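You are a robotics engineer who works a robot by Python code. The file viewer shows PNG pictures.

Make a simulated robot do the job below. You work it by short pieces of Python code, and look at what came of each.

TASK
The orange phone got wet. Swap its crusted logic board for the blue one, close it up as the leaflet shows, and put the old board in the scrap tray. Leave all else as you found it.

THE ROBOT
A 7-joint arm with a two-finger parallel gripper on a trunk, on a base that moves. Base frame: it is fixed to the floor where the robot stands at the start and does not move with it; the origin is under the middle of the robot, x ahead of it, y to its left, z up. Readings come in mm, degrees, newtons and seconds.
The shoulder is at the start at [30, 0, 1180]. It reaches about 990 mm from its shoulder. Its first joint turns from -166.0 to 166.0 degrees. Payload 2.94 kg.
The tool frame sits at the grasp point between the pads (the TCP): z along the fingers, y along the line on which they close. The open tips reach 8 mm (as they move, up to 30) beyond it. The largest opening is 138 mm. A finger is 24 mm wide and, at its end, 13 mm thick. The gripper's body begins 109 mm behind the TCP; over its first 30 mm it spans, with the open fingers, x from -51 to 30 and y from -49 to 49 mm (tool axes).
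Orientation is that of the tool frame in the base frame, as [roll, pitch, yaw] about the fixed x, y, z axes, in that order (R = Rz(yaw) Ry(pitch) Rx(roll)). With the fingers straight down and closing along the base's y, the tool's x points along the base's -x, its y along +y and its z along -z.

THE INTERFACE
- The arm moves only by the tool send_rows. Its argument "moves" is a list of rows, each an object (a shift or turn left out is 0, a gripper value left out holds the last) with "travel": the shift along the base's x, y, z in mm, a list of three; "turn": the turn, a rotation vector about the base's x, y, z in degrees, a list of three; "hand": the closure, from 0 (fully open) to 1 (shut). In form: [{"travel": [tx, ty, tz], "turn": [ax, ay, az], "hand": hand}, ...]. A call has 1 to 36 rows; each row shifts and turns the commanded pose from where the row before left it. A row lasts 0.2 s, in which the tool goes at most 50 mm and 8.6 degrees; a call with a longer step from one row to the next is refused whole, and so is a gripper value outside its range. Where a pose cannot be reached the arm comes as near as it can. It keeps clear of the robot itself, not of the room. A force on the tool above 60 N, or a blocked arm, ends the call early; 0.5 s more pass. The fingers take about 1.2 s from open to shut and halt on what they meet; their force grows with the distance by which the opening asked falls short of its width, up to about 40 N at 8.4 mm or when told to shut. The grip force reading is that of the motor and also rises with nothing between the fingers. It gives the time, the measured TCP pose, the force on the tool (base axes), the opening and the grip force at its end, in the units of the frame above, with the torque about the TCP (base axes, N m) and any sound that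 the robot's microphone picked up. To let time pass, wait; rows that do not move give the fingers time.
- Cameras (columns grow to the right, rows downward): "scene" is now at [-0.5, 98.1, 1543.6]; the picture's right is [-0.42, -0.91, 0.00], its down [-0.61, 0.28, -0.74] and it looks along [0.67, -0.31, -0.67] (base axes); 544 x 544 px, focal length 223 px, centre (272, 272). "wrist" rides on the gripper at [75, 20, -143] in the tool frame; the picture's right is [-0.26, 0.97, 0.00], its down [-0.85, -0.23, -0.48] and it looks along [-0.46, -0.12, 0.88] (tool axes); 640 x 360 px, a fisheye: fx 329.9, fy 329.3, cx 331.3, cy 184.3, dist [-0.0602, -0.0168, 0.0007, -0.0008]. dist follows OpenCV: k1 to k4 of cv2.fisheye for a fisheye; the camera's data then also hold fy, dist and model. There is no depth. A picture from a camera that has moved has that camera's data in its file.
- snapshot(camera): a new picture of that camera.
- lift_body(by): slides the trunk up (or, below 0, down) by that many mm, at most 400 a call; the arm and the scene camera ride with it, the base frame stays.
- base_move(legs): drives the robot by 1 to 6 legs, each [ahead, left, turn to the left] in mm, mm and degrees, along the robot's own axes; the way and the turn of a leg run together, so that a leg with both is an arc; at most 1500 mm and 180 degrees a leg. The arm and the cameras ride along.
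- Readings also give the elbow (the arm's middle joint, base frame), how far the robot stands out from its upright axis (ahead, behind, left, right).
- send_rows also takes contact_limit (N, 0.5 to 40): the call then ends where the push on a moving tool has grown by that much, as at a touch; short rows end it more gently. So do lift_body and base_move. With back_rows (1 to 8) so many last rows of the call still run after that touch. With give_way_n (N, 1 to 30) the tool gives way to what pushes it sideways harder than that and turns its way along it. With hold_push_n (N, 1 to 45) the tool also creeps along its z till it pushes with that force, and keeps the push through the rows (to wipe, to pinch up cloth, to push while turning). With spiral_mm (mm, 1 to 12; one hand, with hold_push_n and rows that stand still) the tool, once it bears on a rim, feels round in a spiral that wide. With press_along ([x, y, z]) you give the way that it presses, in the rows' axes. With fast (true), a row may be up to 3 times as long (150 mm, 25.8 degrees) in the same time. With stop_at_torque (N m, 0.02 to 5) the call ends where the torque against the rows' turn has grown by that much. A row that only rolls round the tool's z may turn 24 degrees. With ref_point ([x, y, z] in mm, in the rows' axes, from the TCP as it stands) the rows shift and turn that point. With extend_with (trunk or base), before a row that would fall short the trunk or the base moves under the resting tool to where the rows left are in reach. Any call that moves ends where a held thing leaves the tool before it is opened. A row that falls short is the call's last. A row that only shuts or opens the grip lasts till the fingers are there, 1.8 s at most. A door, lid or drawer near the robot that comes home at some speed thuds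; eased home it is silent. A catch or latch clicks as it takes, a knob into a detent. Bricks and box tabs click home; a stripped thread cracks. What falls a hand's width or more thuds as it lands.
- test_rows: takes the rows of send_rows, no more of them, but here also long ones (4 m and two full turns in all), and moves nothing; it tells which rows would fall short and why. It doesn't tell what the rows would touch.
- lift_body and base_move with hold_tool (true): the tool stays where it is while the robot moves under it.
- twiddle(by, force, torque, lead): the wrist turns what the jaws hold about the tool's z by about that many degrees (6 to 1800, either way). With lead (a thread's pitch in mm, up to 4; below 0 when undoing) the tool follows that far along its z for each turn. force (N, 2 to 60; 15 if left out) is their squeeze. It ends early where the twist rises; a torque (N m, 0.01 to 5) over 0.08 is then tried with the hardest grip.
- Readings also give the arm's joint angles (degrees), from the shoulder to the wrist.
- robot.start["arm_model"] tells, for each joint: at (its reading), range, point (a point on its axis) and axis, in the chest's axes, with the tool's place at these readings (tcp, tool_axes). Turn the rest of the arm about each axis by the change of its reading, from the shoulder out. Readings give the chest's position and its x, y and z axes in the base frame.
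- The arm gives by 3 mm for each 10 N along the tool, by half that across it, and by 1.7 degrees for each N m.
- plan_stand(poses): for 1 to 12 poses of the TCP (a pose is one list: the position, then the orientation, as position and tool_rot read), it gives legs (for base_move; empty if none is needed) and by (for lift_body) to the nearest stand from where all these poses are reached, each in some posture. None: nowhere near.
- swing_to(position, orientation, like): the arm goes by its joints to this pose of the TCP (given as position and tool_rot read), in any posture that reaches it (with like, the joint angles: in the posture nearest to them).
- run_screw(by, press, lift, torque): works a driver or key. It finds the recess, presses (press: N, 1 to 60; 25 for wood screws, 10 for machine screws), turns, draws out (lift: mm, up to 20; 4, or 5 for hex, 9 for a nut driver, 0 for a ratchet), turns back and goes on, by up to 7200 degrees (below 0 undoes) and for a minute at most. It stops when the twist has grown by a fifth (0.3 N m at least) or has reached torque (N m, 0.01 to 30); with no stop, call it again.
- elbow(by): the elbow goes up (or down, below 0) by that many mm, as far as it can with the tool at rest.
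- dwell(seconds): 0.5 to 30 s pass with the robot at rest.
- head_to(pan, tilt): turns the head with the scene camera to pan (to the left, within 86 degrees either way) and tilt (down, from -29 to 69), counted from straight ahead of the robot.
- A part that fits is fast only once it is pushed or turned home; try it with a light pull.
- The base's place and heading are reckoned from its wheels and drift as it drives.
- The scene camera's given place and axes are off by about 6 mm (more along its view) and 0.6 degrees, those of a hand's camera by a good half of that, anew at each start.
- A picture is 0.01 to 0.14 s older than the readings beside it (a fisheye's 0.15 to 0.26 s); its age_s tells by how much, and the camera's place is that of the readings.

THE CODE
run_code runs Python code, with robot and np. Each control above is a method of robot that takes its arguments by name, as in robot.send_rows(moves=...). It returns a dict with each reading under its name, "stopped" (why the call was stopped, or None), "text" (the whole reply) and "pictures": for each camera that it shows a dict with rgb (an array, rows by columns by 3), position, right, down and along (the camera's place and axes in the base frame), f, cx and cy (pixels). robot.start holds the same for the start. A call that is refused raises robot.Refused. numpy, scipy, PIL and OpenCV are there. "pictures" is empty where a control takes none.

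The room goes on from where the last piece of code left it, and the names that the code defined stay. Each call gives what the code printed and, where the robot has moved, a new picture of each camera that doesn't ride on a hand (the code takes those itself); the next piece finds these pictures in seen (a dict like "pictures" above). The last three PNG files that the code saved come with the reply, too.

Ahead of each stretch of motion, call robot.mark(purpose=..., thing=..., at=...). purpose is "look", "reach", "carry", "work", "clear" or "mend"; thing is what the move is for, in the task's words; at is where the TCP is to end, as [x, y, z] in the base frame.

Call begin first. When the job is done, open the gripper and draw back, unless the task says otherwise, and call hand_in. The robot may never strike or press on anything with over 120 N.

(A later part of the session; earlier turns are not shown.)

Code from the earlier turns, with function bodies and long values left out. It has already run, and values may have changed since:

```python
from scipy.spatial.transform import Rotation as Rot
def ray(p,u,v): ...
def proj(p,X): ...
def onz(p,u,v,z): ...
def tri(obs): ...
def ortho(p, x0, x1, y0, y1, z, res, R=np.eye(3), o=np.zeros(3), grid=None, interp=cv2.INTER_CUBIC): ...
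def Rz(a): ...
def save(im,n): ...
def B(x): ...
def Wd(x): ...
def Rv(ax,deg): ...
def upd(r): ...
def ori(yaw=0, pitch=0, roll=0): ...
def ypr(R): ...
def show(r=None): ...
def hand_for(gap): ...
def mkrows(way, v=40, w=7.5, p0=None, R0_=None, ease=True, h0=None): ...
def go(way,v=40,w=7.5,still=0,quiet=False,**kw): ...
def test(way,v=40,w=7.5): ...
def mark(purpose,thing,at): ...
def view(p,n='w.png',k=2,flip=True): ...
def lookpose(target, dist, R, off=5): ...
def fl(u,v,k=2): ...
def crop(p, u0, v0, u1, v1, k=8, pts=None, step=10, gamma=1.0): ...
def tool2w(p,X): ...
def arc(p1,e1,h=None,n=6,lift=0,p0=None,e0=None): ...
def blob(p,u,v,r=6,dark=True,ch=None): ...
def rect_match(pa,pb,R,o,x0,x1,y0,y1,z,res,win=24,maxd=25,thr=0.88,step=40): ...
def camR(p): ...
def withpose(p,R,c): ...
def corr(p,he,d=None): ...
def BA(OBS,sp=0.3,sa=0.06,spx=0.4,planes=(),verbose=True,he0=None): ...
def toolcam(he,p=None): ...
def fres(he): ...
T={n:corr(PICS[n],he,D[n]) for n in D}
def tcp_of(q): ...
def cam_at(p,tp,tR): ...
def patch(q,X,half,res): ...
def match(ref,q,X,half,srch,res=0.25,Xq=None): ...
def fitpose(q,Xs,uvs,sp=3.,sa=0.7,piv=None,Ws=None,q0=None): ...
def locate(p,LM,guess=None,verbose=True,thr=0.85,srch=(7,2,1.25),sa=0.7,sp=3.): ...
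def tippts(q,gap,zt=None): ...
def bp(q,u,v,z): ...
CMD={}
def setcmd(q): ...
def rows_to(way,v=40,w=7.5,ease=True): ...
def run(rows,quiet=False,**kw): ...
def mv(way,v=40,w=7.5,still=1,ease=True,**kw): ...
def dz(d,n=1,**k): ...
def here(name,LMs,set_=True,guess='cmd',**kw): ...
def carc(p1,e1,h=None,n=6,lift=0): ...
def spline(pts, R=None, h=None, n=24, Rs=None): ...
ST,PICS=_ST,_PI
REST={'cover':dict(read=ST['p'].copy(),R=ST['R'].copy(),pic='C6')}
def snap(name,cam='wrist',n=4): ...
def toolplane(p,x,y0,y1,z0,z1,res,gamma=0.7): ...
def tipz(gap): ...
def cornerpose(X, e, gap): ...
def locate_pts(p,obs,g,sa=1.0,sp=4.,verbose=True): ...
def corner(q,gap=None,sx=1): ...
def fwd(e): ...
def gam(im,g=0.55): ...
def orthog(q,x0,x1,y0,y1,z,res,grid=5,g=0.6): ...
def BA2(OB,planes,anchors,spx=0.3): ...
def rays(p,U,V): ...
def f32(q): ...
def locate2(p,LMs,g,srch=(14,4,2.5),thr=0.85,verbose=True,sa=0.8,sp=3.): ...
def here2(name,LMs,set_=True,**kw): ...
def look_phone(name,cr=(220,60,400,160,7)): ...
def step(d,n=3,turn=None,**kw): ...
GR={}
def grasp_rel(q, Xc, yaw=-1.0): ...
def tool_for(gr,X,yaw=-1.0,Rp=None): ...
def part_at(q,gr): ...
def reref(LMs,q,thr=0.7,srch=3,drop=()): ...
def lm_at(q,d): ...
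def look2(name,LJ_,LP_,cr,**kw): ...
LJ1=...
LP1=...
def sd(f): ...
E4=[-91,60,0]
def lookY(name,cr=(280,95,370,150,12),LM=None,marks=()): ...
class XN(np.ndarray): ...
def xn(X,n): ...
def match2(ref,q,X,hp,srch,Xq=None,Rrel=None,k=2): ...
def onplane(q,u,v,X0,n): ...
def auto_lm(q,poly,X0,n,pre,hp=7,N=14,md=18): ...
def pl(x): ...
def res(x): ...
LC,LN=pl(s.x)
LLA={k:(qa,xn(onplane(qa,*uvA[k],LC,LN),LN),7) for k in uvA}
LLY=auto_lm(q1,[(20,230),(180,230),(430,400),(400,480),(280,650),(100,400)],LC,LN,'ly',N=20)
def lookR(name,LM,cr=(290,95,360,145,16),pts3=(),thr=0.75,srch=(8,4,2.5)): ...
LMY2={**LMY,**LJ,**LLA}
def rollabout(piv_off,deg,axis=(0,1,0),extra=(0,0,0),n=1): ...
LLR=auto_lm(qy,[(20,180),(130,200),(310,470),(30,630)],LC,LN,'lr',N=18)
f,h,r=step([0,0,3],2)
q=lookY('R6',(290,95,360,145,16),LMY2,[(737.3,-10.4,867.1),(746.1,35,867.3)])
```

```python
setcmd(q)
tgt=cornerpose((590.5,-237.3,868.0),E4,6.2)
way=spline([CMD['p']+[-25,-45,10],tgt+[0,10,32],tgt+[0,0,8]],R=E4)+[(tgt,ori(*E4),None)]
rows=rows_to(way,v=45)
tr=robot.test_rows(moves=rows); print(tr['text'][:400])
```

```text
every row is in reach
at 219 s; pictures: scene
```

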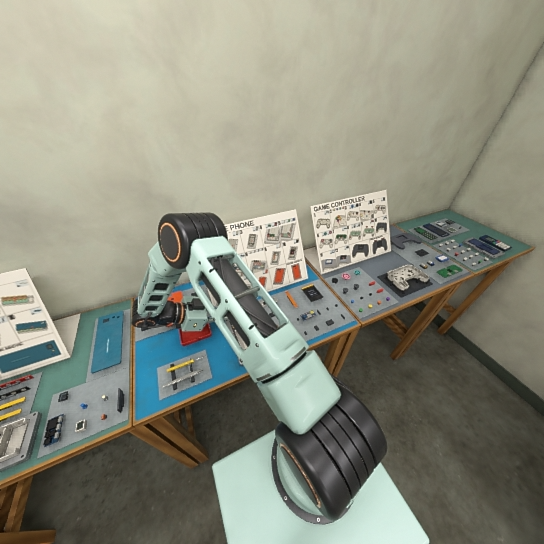

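```python
mark('carry','red camera',cornerpose((590.5,-237.3,864.5),E4,6.2))
run(rows+[{},{},{}])
qu=T['U11']
LLU=auto_lm(qu,[(20,180),(130,220),(280,480),(30,640)],LC,LN,'lu',N=16)
LM_R2={**LLU,**LLR,**{k+'j':v for k,v in LJ1.items() if k in('se','pl','r3','r4')}}
q=lookR('R7',LM_R2,pts3=[(590+a*5,-236+b*7.5,858.8) for a in(1,-1) for b in(1,-1)],srch=(10,4,2.5))
view(PICS['R7'],'a.png')
```

```text
t 221.6 p [ 591.39 -217.87  894.  ] ypr [-90.4  60.3  -0.3] F [ 0.44 -0.09  0.  ] M [-0.01 -0.02  0.  ] gap 6.2 grip 38.6 stop None
    ['mean force: [0.54, -0.15, -0.28]', "joints allow a turn about the tool's z of: [170.0, -170.0]"]
    cmd [ 590.83 -218.24  892.87] [-91.  60.   0.] est [ 591.78 -218.42  893.14]
true [ 591.22 -217.48  893.3 ] [-90.53  60.59  -0.64] corner [ 590.72 -236.8   868.63] | -read [-0.16  0.38 -0.7 ] | n 7 med 0.15 bad [] sd [0.44 1.35 0.78]
at 222 s; pictures: scene, b.png, a.png
```

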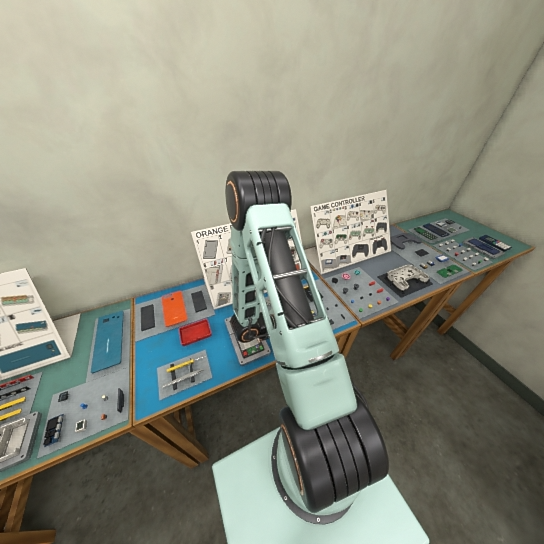

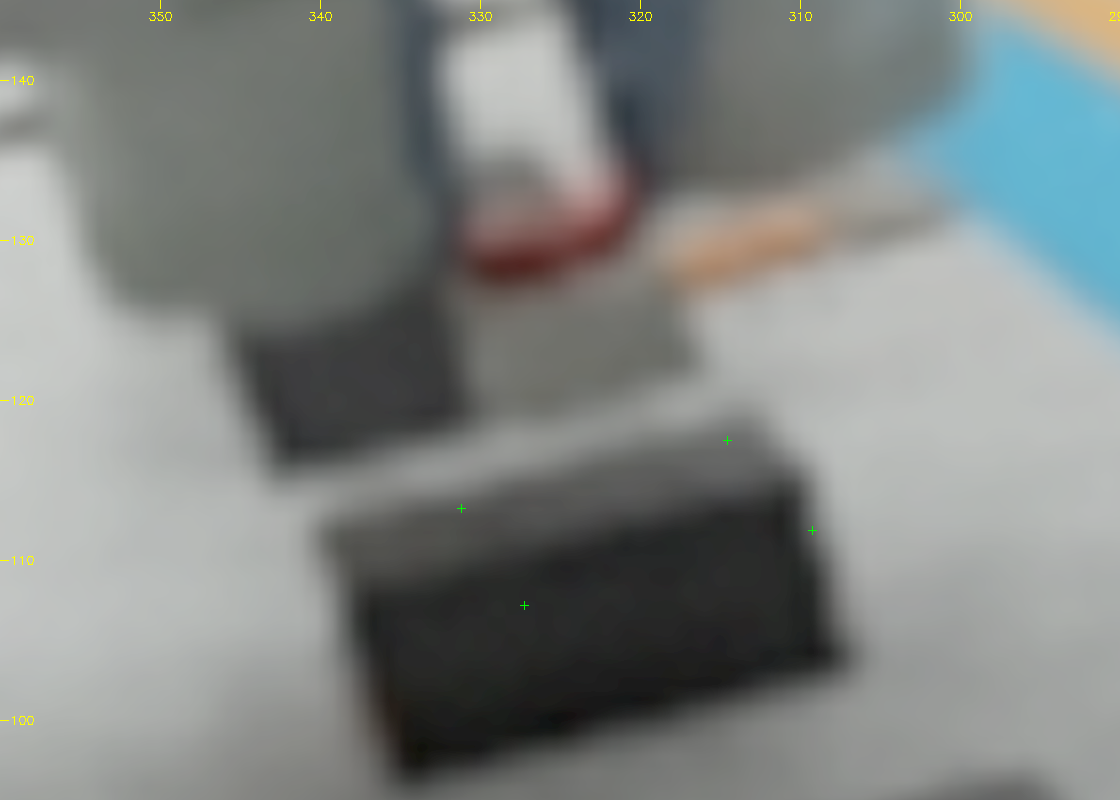

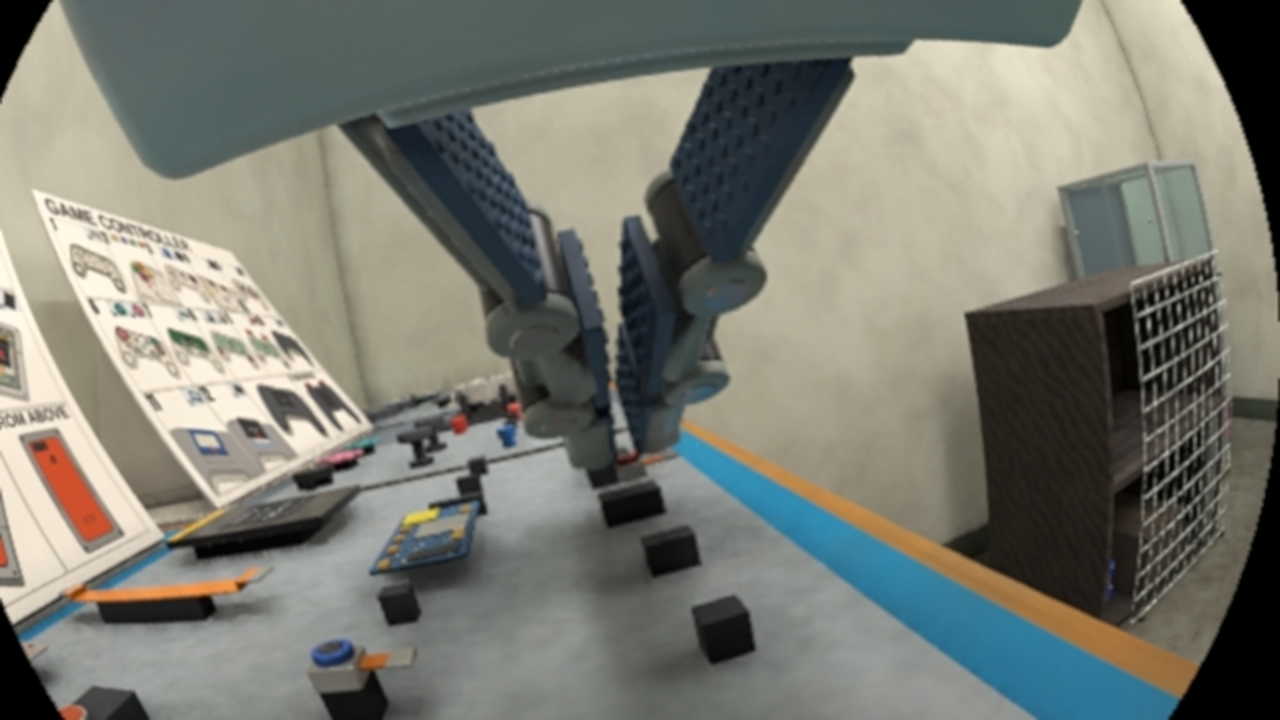

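```python
ims=[orthog(T[nm],570,680,-320,-90,859.0,0.2,grid=10,g=0.8) for nm in ['F1','O1']]
save(np.vstack(ims),'a.png')
for z in(858.8,859.6):
    print(z,[bp(q,u,v,z).round(1).tolist() for u,v in[(340,112.5),(337,108.5),(310,115),(313,119)]])
```

```text
858.8 [[599.8, -246.9, 858.8], [599.4, -236.2, 858.8], [584.0, -235.3, 858.8], [583.6, -246.0, 858.8]]
859.6 [[600.0, -243.7, 859.6], [599.6, -233.2, 859.6], [584.5, -232.2, 859.6], [584.0, -242.8, 859.6]]
at 222 s; pictures: a.png
```

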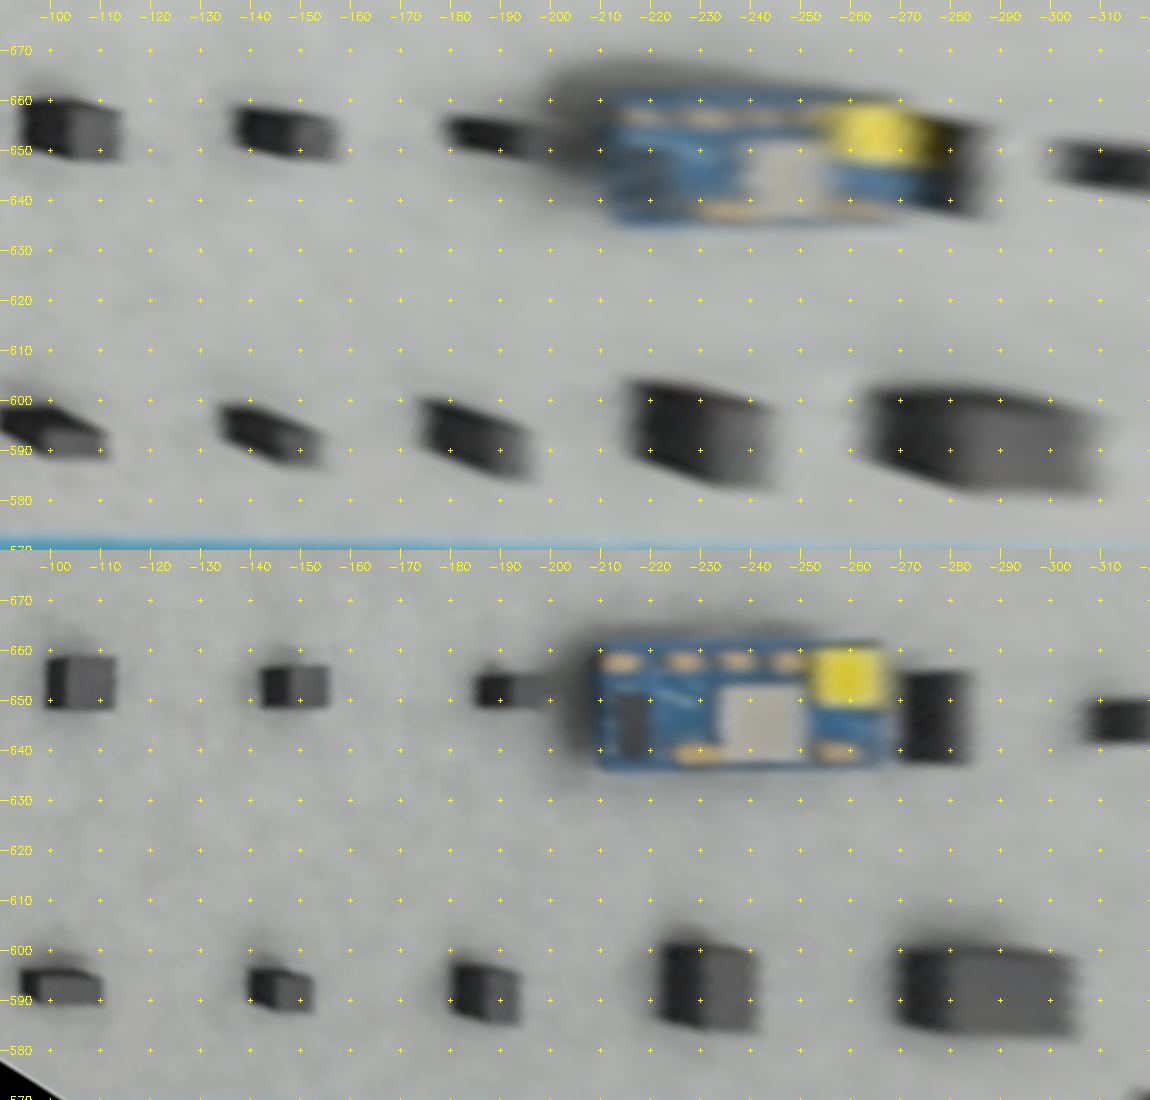

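```python
setcmd(q)
run([dict(travel=list(Wd(np.array([0.6,-0.3,-1.3])))) for _ in range(2)],quiet=True)
r=run(dz(-4.8,8),contact_limit=1.5,quiet=True); print(r['stopped'],ST['f'])
f,h,r=step([0,0,-0.2],1)
q=lookR('R8',LM_R2,pts3=[(592+a*8,-236.5+b*5,859.6) for a in(1,-1) for b in(1,-1)])
```

```text
stopped in row 4: the force on the tool changed by as much as was asked; the commanded pose now lies on the row's line, as far along as the tool got [-0.63  0.46  1.3 ]
cmd [ 592.88 -218.71  888.8 ] F [ 0.17 -0.02  0.36] M [-0.05 -0.02  0.01] gap 6.2 grip 39.2 [] 
true [ 592.52 -217.69  889.39] [-90.5   60.57  -0.68] corner [ 592.01 -237.    864.72] | -read [-0.53  1.4  -0.31] | n 7 med 0.11 bad [] sd [0.47 1.35 0.72]
at 224 s; pictures: scene, b.png
```

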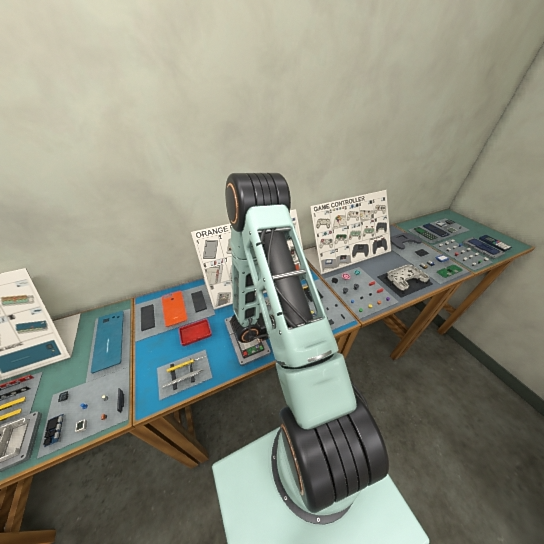

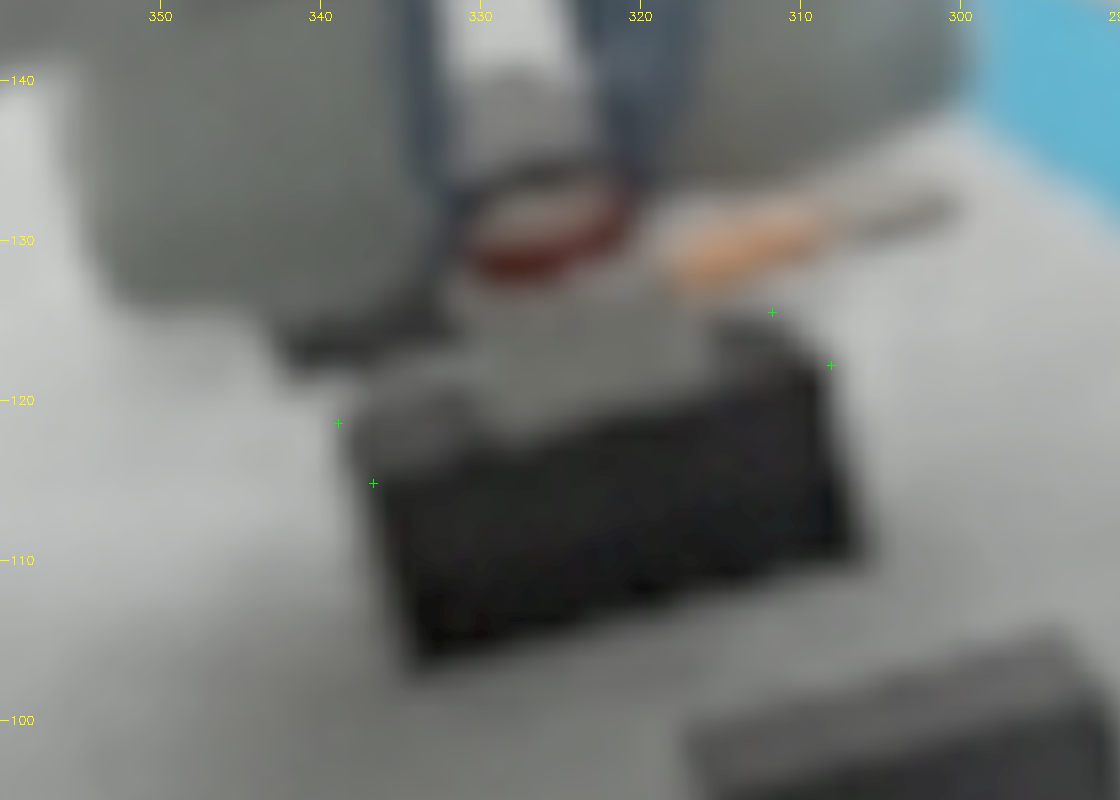

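```python
setcmd(q)
REST['red']=dict(read=ST['p'].copy(),R=ST['R'].copy(),true=q['true_p'].copy(),trueR=q['true_R'].copy(),pic='R8')
mark('clear','red camera',CMD['p']+[0,0,8])
run([dict(travel=[0,0,-0.2]),{'hand':hand_for(11)}]+dz(8,2)+[{},{}],quiet=True)
q=lookR('R9',LM_R2,cr=(285,85,355,135,16),pts3=[(592+a*8,-236.5+b*5,859.6) for a in(1,-1) for b in(1,-1)])
save(crop(PICS['R9'],380,50,480,125,12,gamma=0.7),'a.png')
```

```text
true [ 591.58 -217.4   896.9 ] [-89.77  60.34  -1.52] corner [ 590.88 -236.98  871.94] | -read [-0.2   0.78  0.7 ] | n 7 med 0.12 bad [] sd [0.48 1.32 0.83]
at 226 s; pictures: scene, b.png, a.png
```

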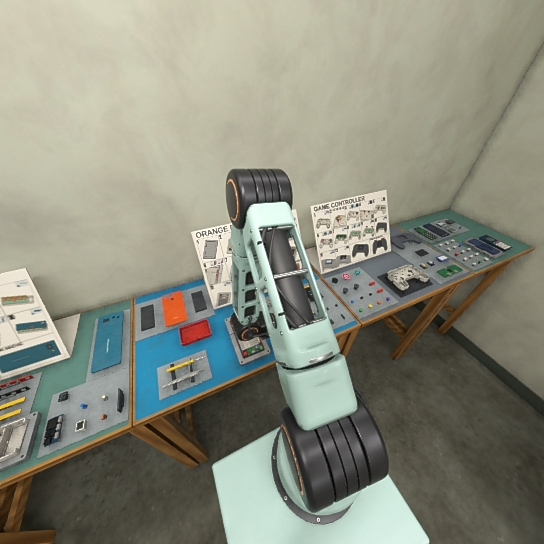

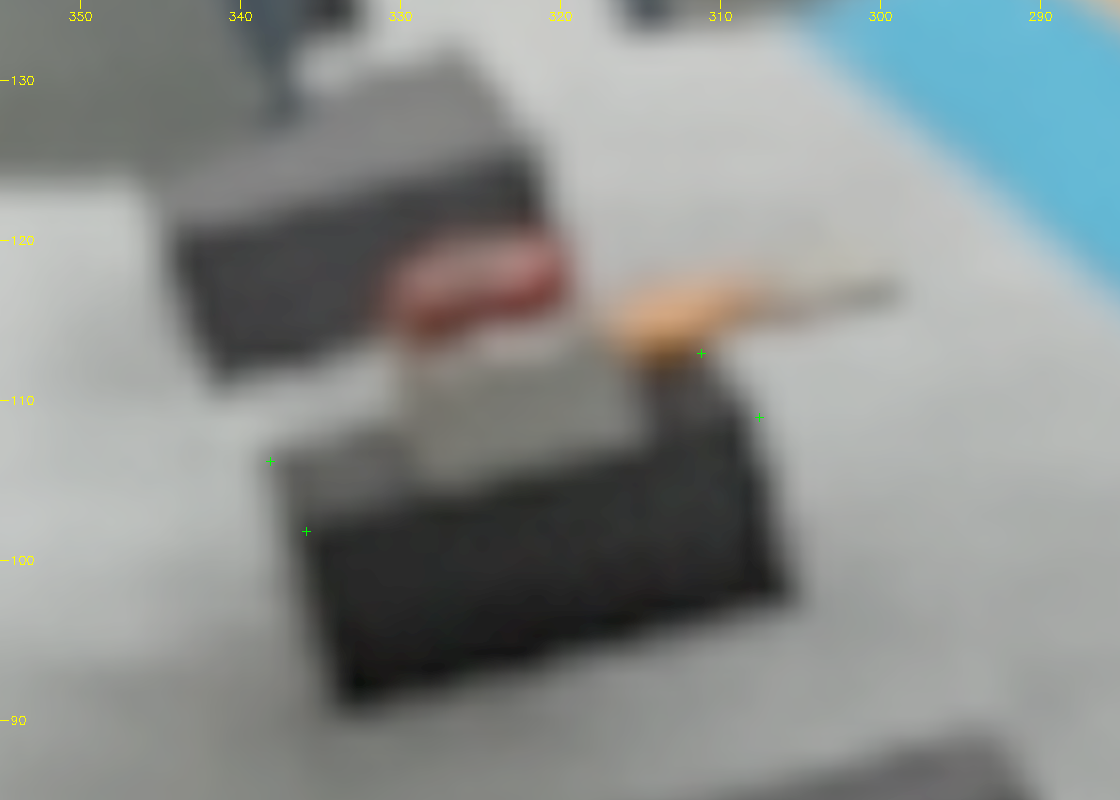

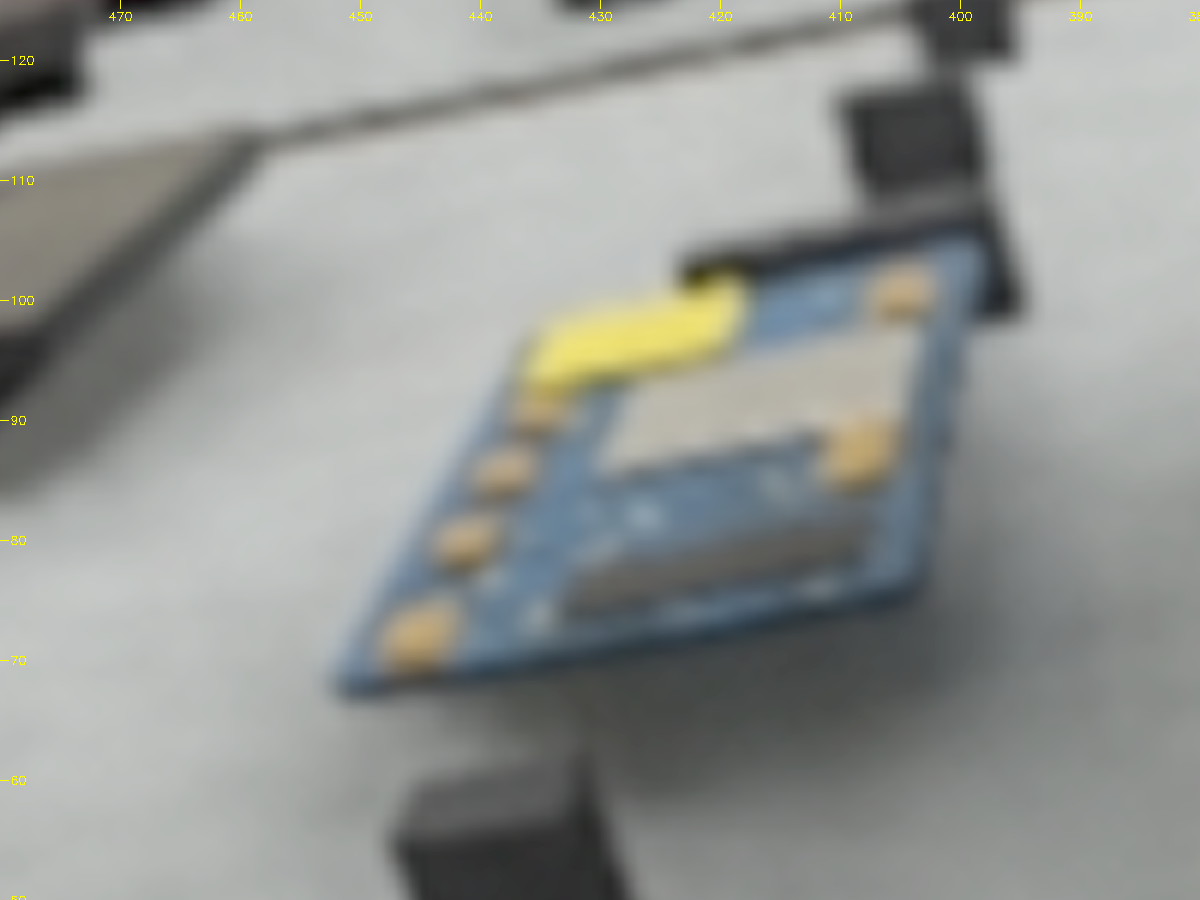

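```python
save(crop(PICS['Y12'],425,0,575,75,8.5,gamma=0.45),'a.png')
save(crop(PICS['Y13'],415,0,565,65,8.5,gamma=0.45),'b.png')
for e in ([0,60,0],[0,55,0],[0,50,0],[0,45,0],[-10,60,0],[180,-60,0],[-180,-50,0]):
    tgt=cornerpose((738,-10,866),e,9)
    rv=np.degrees(Rot.from_matrix(ori(*e)@CMD['R'].T).as_rotvec())
    way=carc(tgt,e if abs(e[0])<100 else e,n=8,lift=20) if abs(e[0])<100 else [(tgt+[0,0,30],ori(*e),None),(tgt,None,None)]
    rows=rows_to(way,v=150,w=20)
    print(e,robot.test_rows(moves=rows)['text'][:700].replace('\n',' | '),'\n')
```

```text
[0, 60, 0] would fall short: row 3, 4, 5, 6 (row 3: joint 4 at its end (1 is at the shoulder); short by 27.0 mm and 10.0 degrees; the last pose is in reach with the trunk moved by 50.0 mm; with extend_with the robot looks for a place from which the rows are in reach) 

[0, 55, 0] would fall short: row 3, 4, 5, 6 (row 3: joint 4 at its end (1 is at the shoulder); short by 29.0 mm and 11.0 degrees; the last pose is in reach with the trunk moved by 50.0 mm; with extend_with the robot looks for a place from which the rows are in reach) 

[0, 50, 0] would fall short: row 3, 4, 5, 6 (row 3: joint 4 at its end (1 is at the shoulder); short by 31.0 mm and 12.0 degrees; the last pose is in reach with the trunk moved by 50.0 mm; with extend_with the robot looks for a place from which the rows are in reach) 

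[0, 45, 0] would fall short: row 3, 4, 5, 6 (row 3: joint 4 at its end (1 is at the shoulder); short by 31.0 mm and 12.0 degrees; another posture of the arm reaches the last pose; with extend_with the robot looks for a place from which the rows are in reach) 

[-10, 60, 0] would fall short: row 4, 5, 6 (row 4: joint 4 at its end (1 is at the shoulder); short by 48.0 mm and 16.0 degrees; the last pose is in reach with the trunk moved by 50.0 mm; with extend_with the robot looks for a place from which the rows are in reach) 

[180, -60, 0] would fall short: row 6, 7, 8, 9 (row 6: joint 4 at its end (1 is at the shoulder); short by 18.0 mm and 11.0 degrees; the last pose is in reach with the trunk moved by 50.0 mm; with extend_with the robot looks for a place from which the rows are in reach) 

[-180, -50, 0] would fall short: row 7, 8 (row 7: joint 4 at its end (1 is at the shoulder); short by 35.0 mm and 20.0 degrees; the last pose is in reach with the trunk moved by 50.0 mm; with extend_with the robot looks for a place from which the rows are in reach)
at 226 s; pictures: scene, a.png, b.png
```

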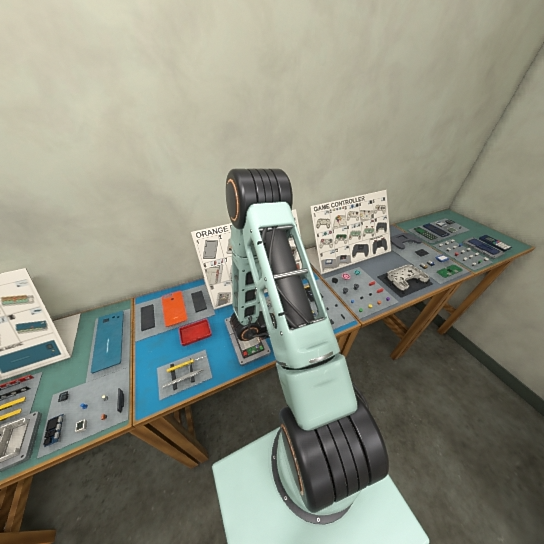

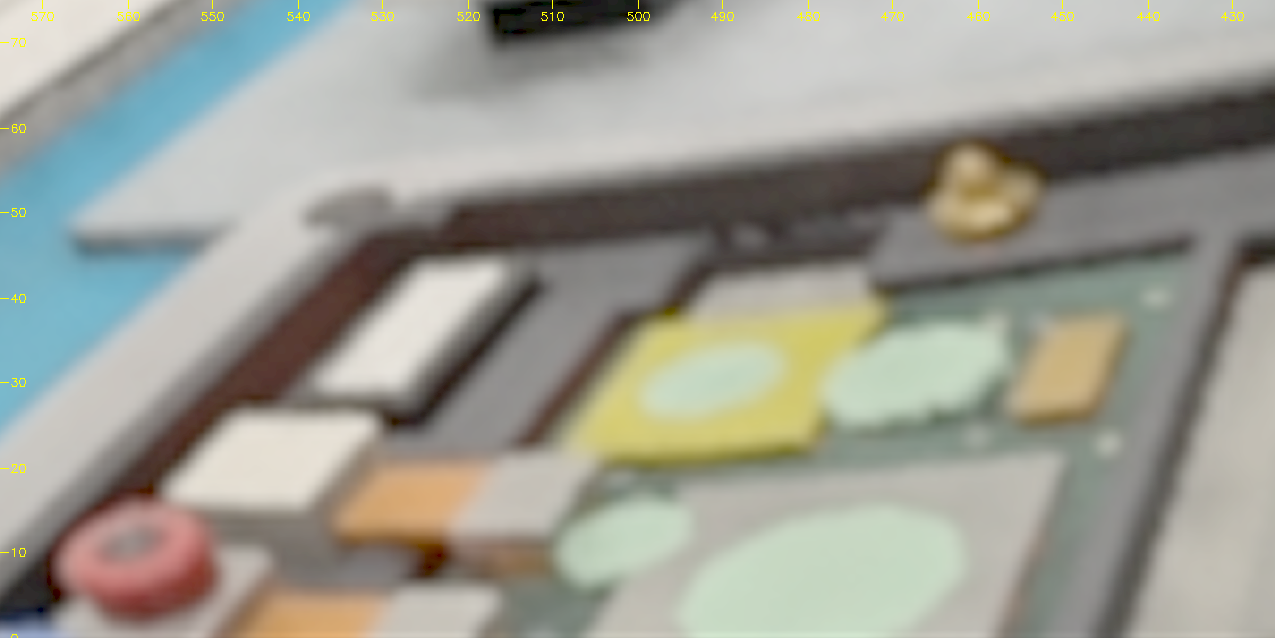

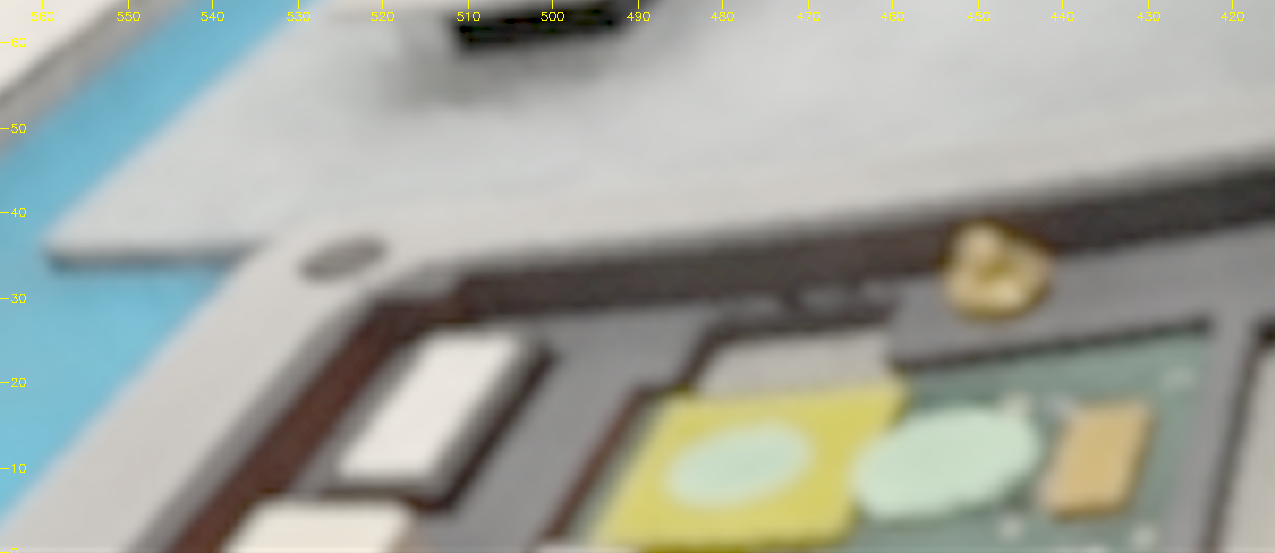

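```python
setcmd(T['R9'])
E0=[-1,60,0]
mark('reach','white camera',cornerpose((738.6,-10.4,865.8),E0,8))
r=robot.lift_body(by=50); upd(r); show(r)
CMD['p']=ST['p']+CMD['dp']; CMD['R']=CMD['dR']@ST['R']
tgt=cornerpose((738.6,-10.4,875),E0,13)
way=spline([CMD['p']+[90,40,0],tgt+[10,-40,45],tgt+[0,0,10]],R=E0,h=hand_for(13))+[(tgt,ori(*E0),None)]
rows=rows_to(way,v=42)
print(len(rows),robot.test_rows(moves=rows+dz(-12,1)+[dict(travel=list(Wd(np.array([-5,5,0.]))))])['text'])
```

```text
t 227.1 p [ 591.32 -217.99  947.2 ] ypr [-89.5  59.9  -1. ] F [ 1.33  0.04 -0.3 ] M [ 0.   -0.04  0.04] gap 11.0 grip 0.0 stop None
15 would fall short: row 12 (row 12: joint 4 at its end (1 is at the shoulder); short by 14.0 mm and 7.0 degrees; another posture of the arm reaches the last pose; with extend_with the robot looks for a place from which the rows are in reach)
at 227 s; pictures: scene
```

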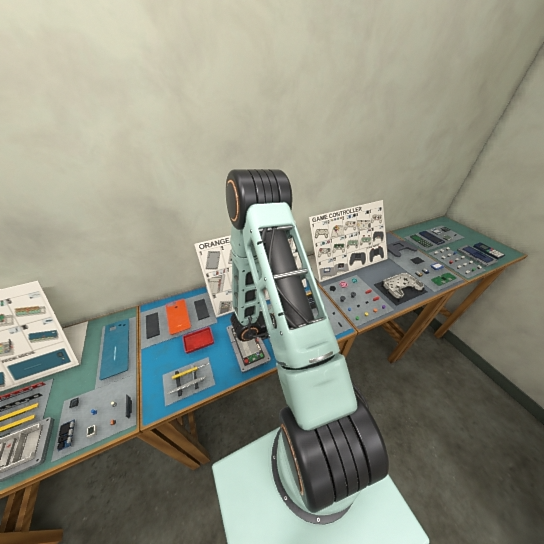

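```python
print(ST['r']['text'])
def trial(way,v=42,extra=[]):
    rows=rows_to(way,v=v); t=robot.test_rows(moves=rows+extra)['text']; print(len(rows),t[:330]); return rows
tgt=cornerpose((738.6,-10.4,874),E0,13)
way=spline([CMD['p']+[90,40,-10],tgt+[15,-40,14],tgt+[0,0,5]],R=E0,h=hand_for(13))+[(tgt,ori(*E0),None)]
tv=lambda d:dict(travel=list(Wd(np.array(d,float))))
rows=trial(way,extra=[tv([0,0,-9]),tv([-5,0,0]),tv([-5,0,0]),tv([-5,0,0]),tv([-10,0,0]),tv([-10,0,0])])
rows=trial(way,extra=[tv([0,0,10]),tv([0,0,10]),tv([0,0,10])])
```

```text
time_s: 227.1
position: [517.9, -359.1, 947.2]
tool_rot: [-179.0, 59.9, 76.0]
wrist_force: [1.3, -0.3, -0.3]
moment: [-0.01, -0.04, 0.04]
finger_gap: 11.0
gripper_force: 0.0
joint angles: [6.9, 50.6, 9.4, 132.6, 88.6, -67.2, 2.4]
elbow: [549.7, -169.4, 1431.8]
trunk travel left (down, up): [-449.0, 5.0]
robot x, y, heading: [243.8, -55.5, -14.7]
stands out: [404.0, 283.0, 283.0, 283.0]
chest position: [242.8, -59.1, 1228.6]
chest axes: [[0.9674, -0.2533, 0.0001], [0.2533, 0.9674, 0.0], [0.0, 0.0001, 1.0]]
head pan, tilt: [-24.9, 42.4]
15 would fall short: row 21 (row 21: joint 4 at its end (1 is at the shoulder); short by 6.0 mm and 0.0 degrees; no clear posture reaches the last pose from here; it does with the base 0.0 mm ahead and 100.0 to the left; it does with the tool turned by [-7.0, 2.0, -13.0] degrees about the base axes; with extend_with the robot looks
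15 would fall short: row 18 (row 18: joint 4 at its end (1 is at the shoulder); short by 11.0 mm and 0.0 degrees; the last pose is in reach with the trunk moved by -350.0 mm; with extend_with the robot looks for a place from which the rows are in reach)
at 227 s; pictures: scene
```

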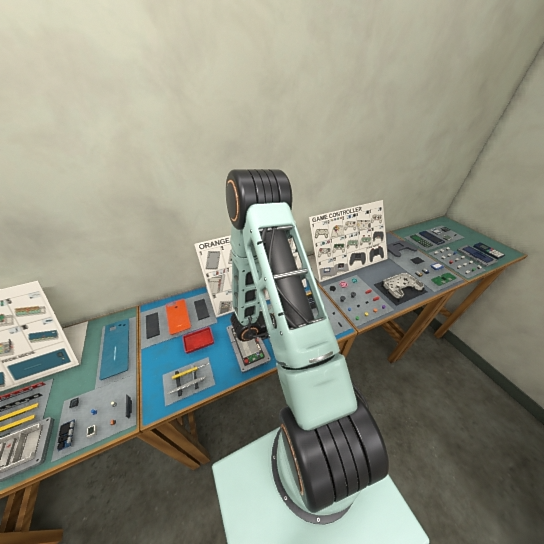

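```python
rows=rows_to(way,v=42)
run(rows+[{},{},{}])
p=snap('H1')
view(p,'a.png')
g=cam_at(p,ST['p']+CMD['dp'],CMD['dR']@ST['R'])
print(ST['r']['joint angles'])
pts=[proj(g,Wd(np.array(x))) for x in [(737.2,-10.4,867.1),(713.8,30.4,866.6),(712.6,-32.9,866.6)]]
save(crop(p,240,60,420,150,7,pts=pts,gamma=0.6),'b.png')
```

```text
t 230.8 p [718.59 -12.79 898.8 ] ypr [-0.7 59.6  0.7] F [ 0.07  0.12 -0.4 ] M [-0.01 -0.03 -0.02] gap 12.7 grip 0.0 stop None
    ['mean force: [-0.04, 0.13, 0.05]', "joints allow a turn about the tool's z of: [280.0, -220.0]"]
    cmd [719.03 -10.06 899.16] [-1. 60.  0.] est [718.39 -12.01 899.5 ]
[-5.2, 63.3, -7.2, 144.4, -1.7, -87.2, 6.9]
at 231 s; pictures: scene, a.png, b.png
```

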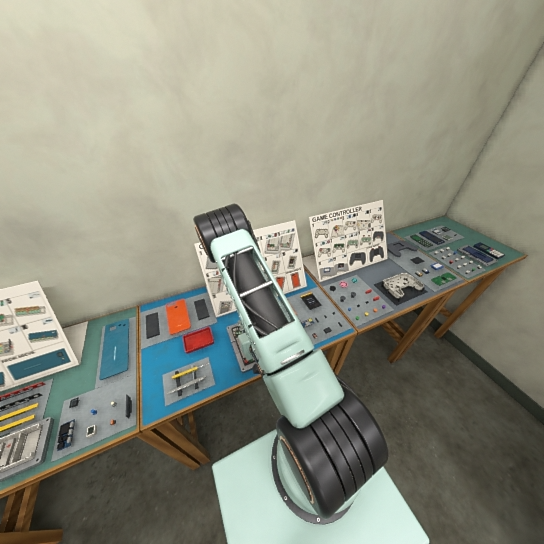

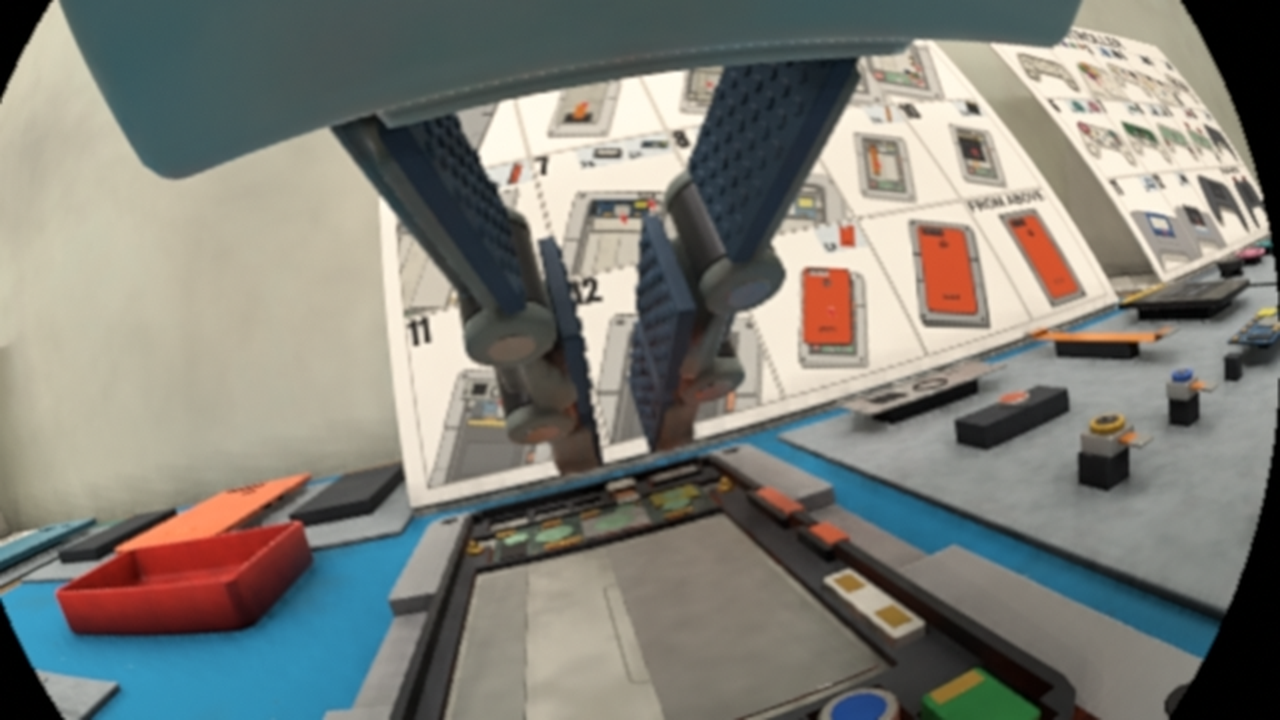

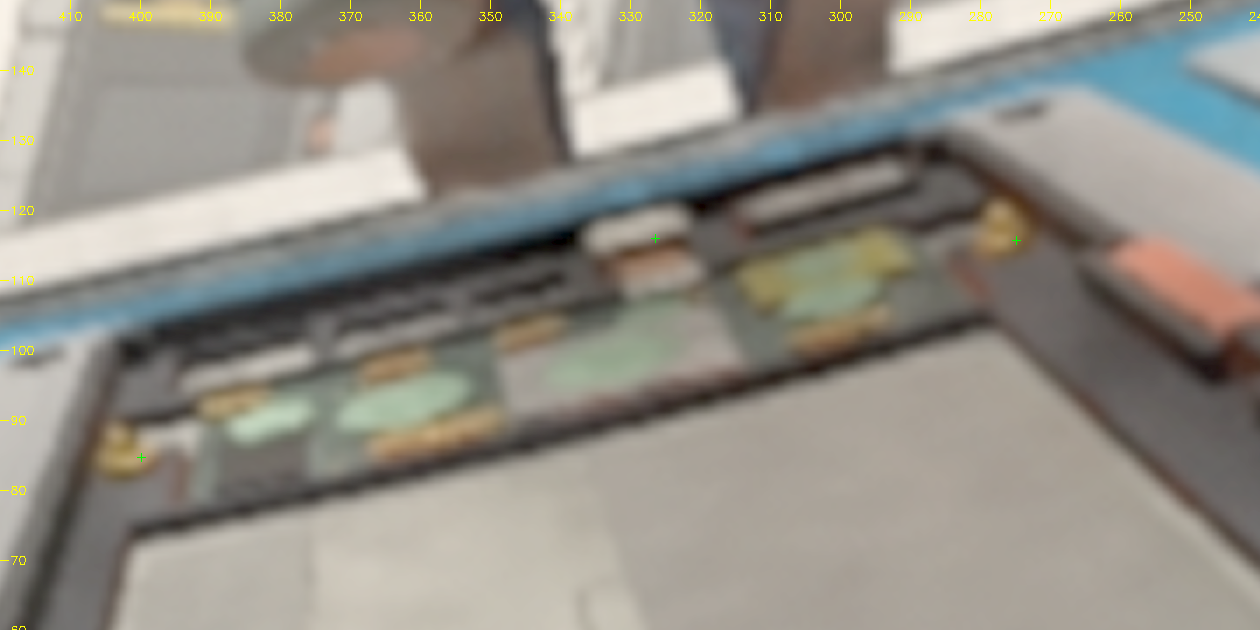

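```python
LH={**LLA,**LLR,**LLY,**{k+'j':v for k,v in LJ1.items()},**{k:v for k,v in LP1.items() if k not in('yl','bl','rl')}}
q=locate2(p,LH,g,thr=0.75,srch=(8,4,2.5)); T['H1']=q; print(list(q['obs']))
X3=[(737.2,-10.4,867.1),(713.8,30.4,866.6),(712.6,-32.9,866.6),(733.2,-6.4,867.1),(733.2,-14.4,867.1),(741.2,-6.4,867.1),(741.2,-14.4,867.1)]
pts=[proj(q,Wd(np.array(x))) for x in X3]
save(crop(p,265,75,415,140,8.4,pts=pts,gamma=0.6),'b.png')
pts=[proj(q,Wd(np.array(x))) for x in [(654.2,-109.9,865.6),(652.9,-151.7,866),(710.3,-129.2,861.3),(724.3,111.3,869)]]
save(crop(p,0,0,640,200,2,pts=pts,gamma=0.8,step=40),'a.png')
```

```text
true [718.14 -13.81 897.4 ] [-1.26 60.34  1.  ] corner [737.85 -13.72 872.37] | -read [-0.45 -1.02 -1.4 ] | n 44 med 0.47 bad ['la1', 'lr10', 'ly3', 'ly6', 'ly12'] sd [0.21 0.15 0.1 ]
['la0', 'la2', 'la4', 'la7', 'la11', 'la14', 'la15', 'la19', 'la20', 'la21', 'lr2', 'lr3', 'lr5', 'lr6', 'lr7', 'lr8', 'lr9', 'lr14', 'lr15', 'lr16', 'lr17', 'ly0', 'ly1', 'ly2', 'ly4', 'ly5', 'ly9', 'ly11', 'ly14', 'ly16', 'ly17', 'ly18', 'ly19', 'sFRj', 'gNRj', 'gFLij', 'sim', 'b1', 'b2']
at 231 s; pictures: b.png, a.png
```

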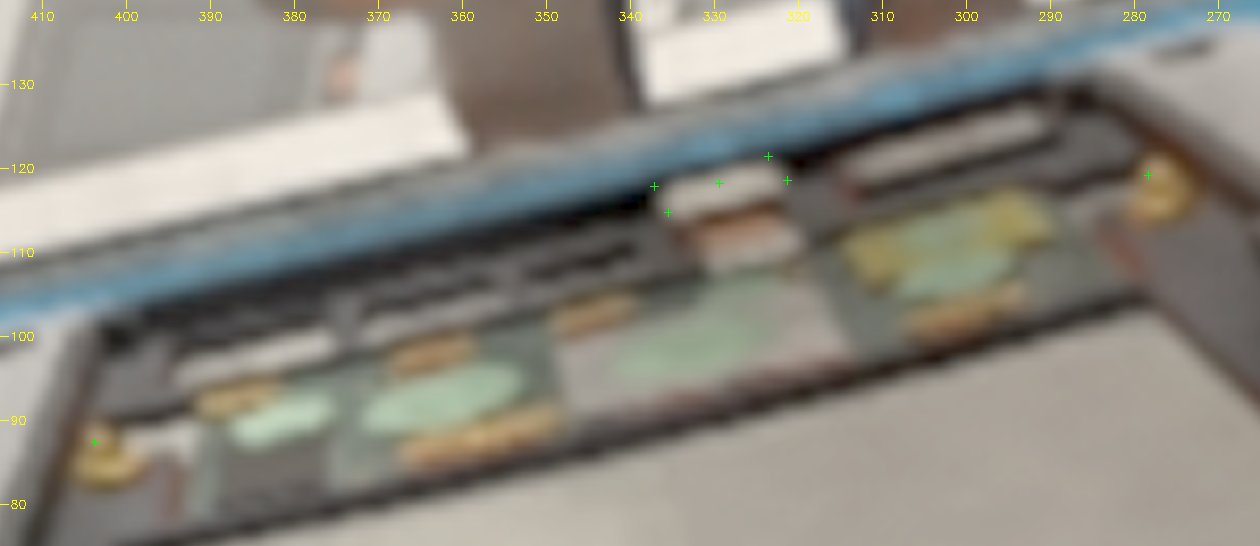

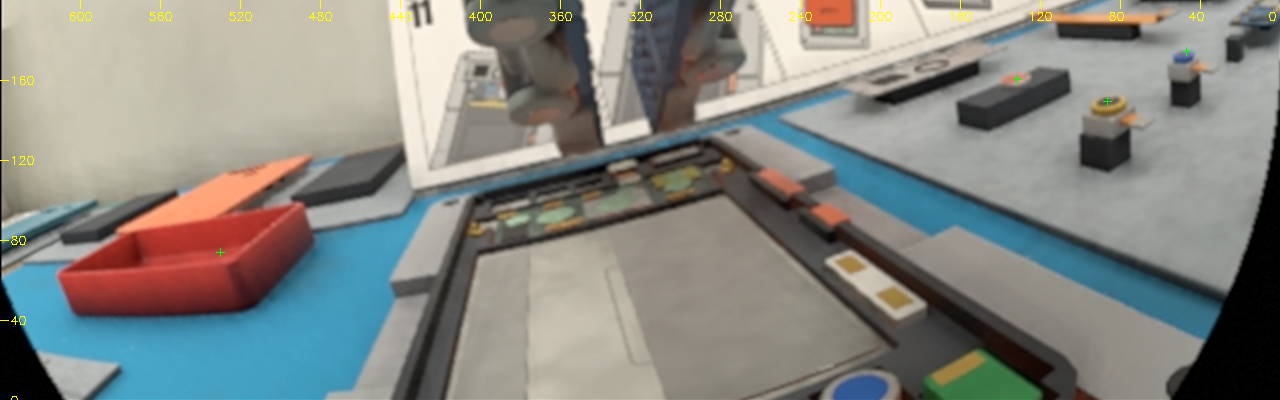

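```python
setcmd(q)
qh=q
LLH={**auto_lm(qh,[(790,240),(880,60),(1000,100),(1110,290),(790,385)],LC,LN,'lh',N=14),**auto_lm(qh,[(395,250),(440,300),(500,400),(500,480),(420,495)],LC,LN,'li',N=6)}
LMH={**LLH,**lm_at(qh,{'tray':((520,50),849.3,10),'simA':((215,69),866,8),'simB':((195,51),866,8),'b2':((227,92),867,8),'b1':((250,110),867,8),'vib':((210,8),865.3,7),'gl':((442,54),863.6,7),'mat':((247,139),850.8,7),'rA':((157,141),855,8),'ycam':((88,137),864,10)})}
mv([(cornerpose((738.4,-11.0,868.5),E0,12.7),ori(-1,60,0),None)],v=2.5,still=2)
q=lookY('H2',(290,100,360,145,16),LMH,[(737.1,-10.8,867.0)])
```

```text
t 231.9 p [721.44  -8.23 894.2 ] ypr [-0.5 59.4 -0.3] F [-0.56  0.58 -0.2 ] M [ 0.02 -0.   -0.03] gap 12.7 grip 0.2 stop None
    ['mean force: [-0.04, -0.29, -0.09]', "joints allow a turn about the tool's z of: [280.0, -220.0]"]
    cmd [718.85 -10.66 893.65] [-1. 60.  0.] est [720.99  -9.25 892.8 ]
true [718.77 -10.05 894.14] [-1.01 60.14  0.13] corner [738.39 -10.33 869.04] | -read [-2.67 -1.83 -0.06] | n 28 med 0.07 bad [] sd [0.12 0.11 0.06]
at 232 s; pictures: scene, b.png
```

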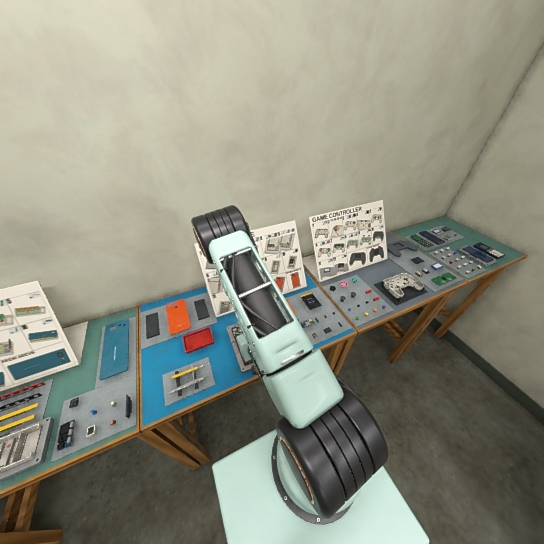

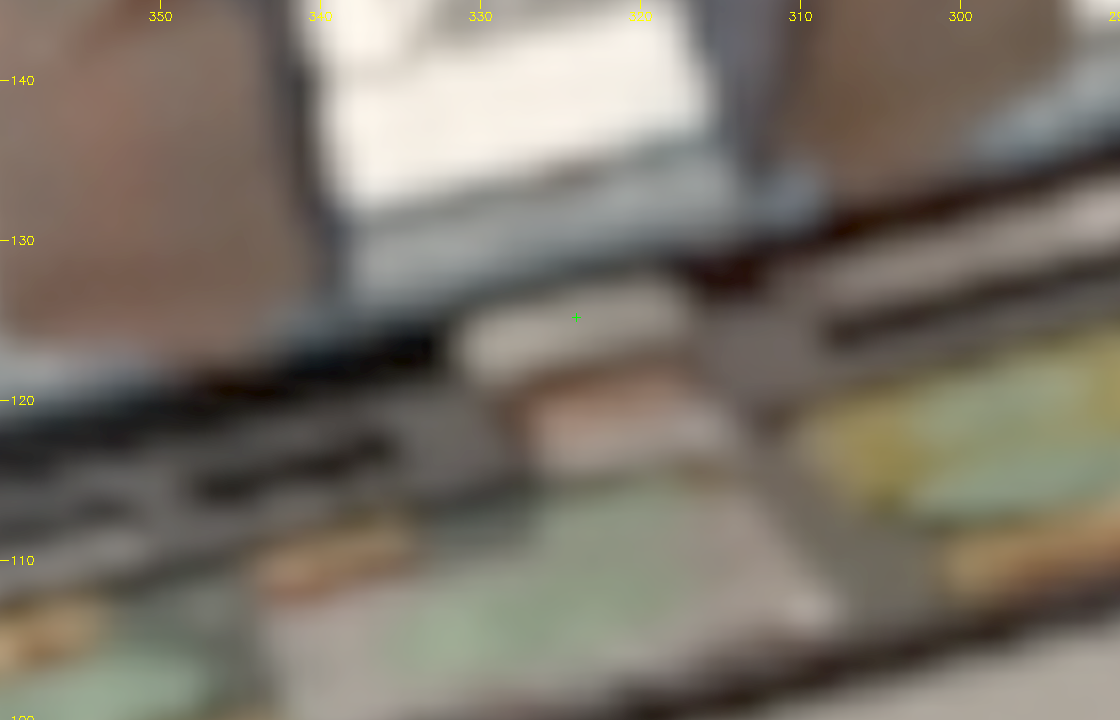

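```python
setcmd(q)
r=run([tv([0,-0.15,-0.7])]*2+dz(-4.2,7),contact_limit=3,quiet=True); print(r['stopped'],ST['f'])
f,h,r=step([0,0,-1.0],1)
q=lookY('H3',(290,105,360,150,16),LMH,[(737.1,-10.8,867.0)])
```

```text
stopped in row 9: the force on the tool changed by as much as was asked; the commanded pose now lies on the row's line, as far along as the tool got [0.46 0.22 1.1 ]
cmd [717.5  -11.11 890.04] F [-0.16 -0.1   2.73] M [ 0.01 -0.08 -0.04] gap 12.7 grip 0.0 [] 
true [718.45 -10.62 890.04] [-0.95 60.16 -0.05] corner [738.08 -10.97 864.95] | -read [-1.83 -1.68 -0.96] | n 26 med 0.08 bad [] sd [0.13 0.12 0.07]
at 235 s; pictures: scene, b.png
```

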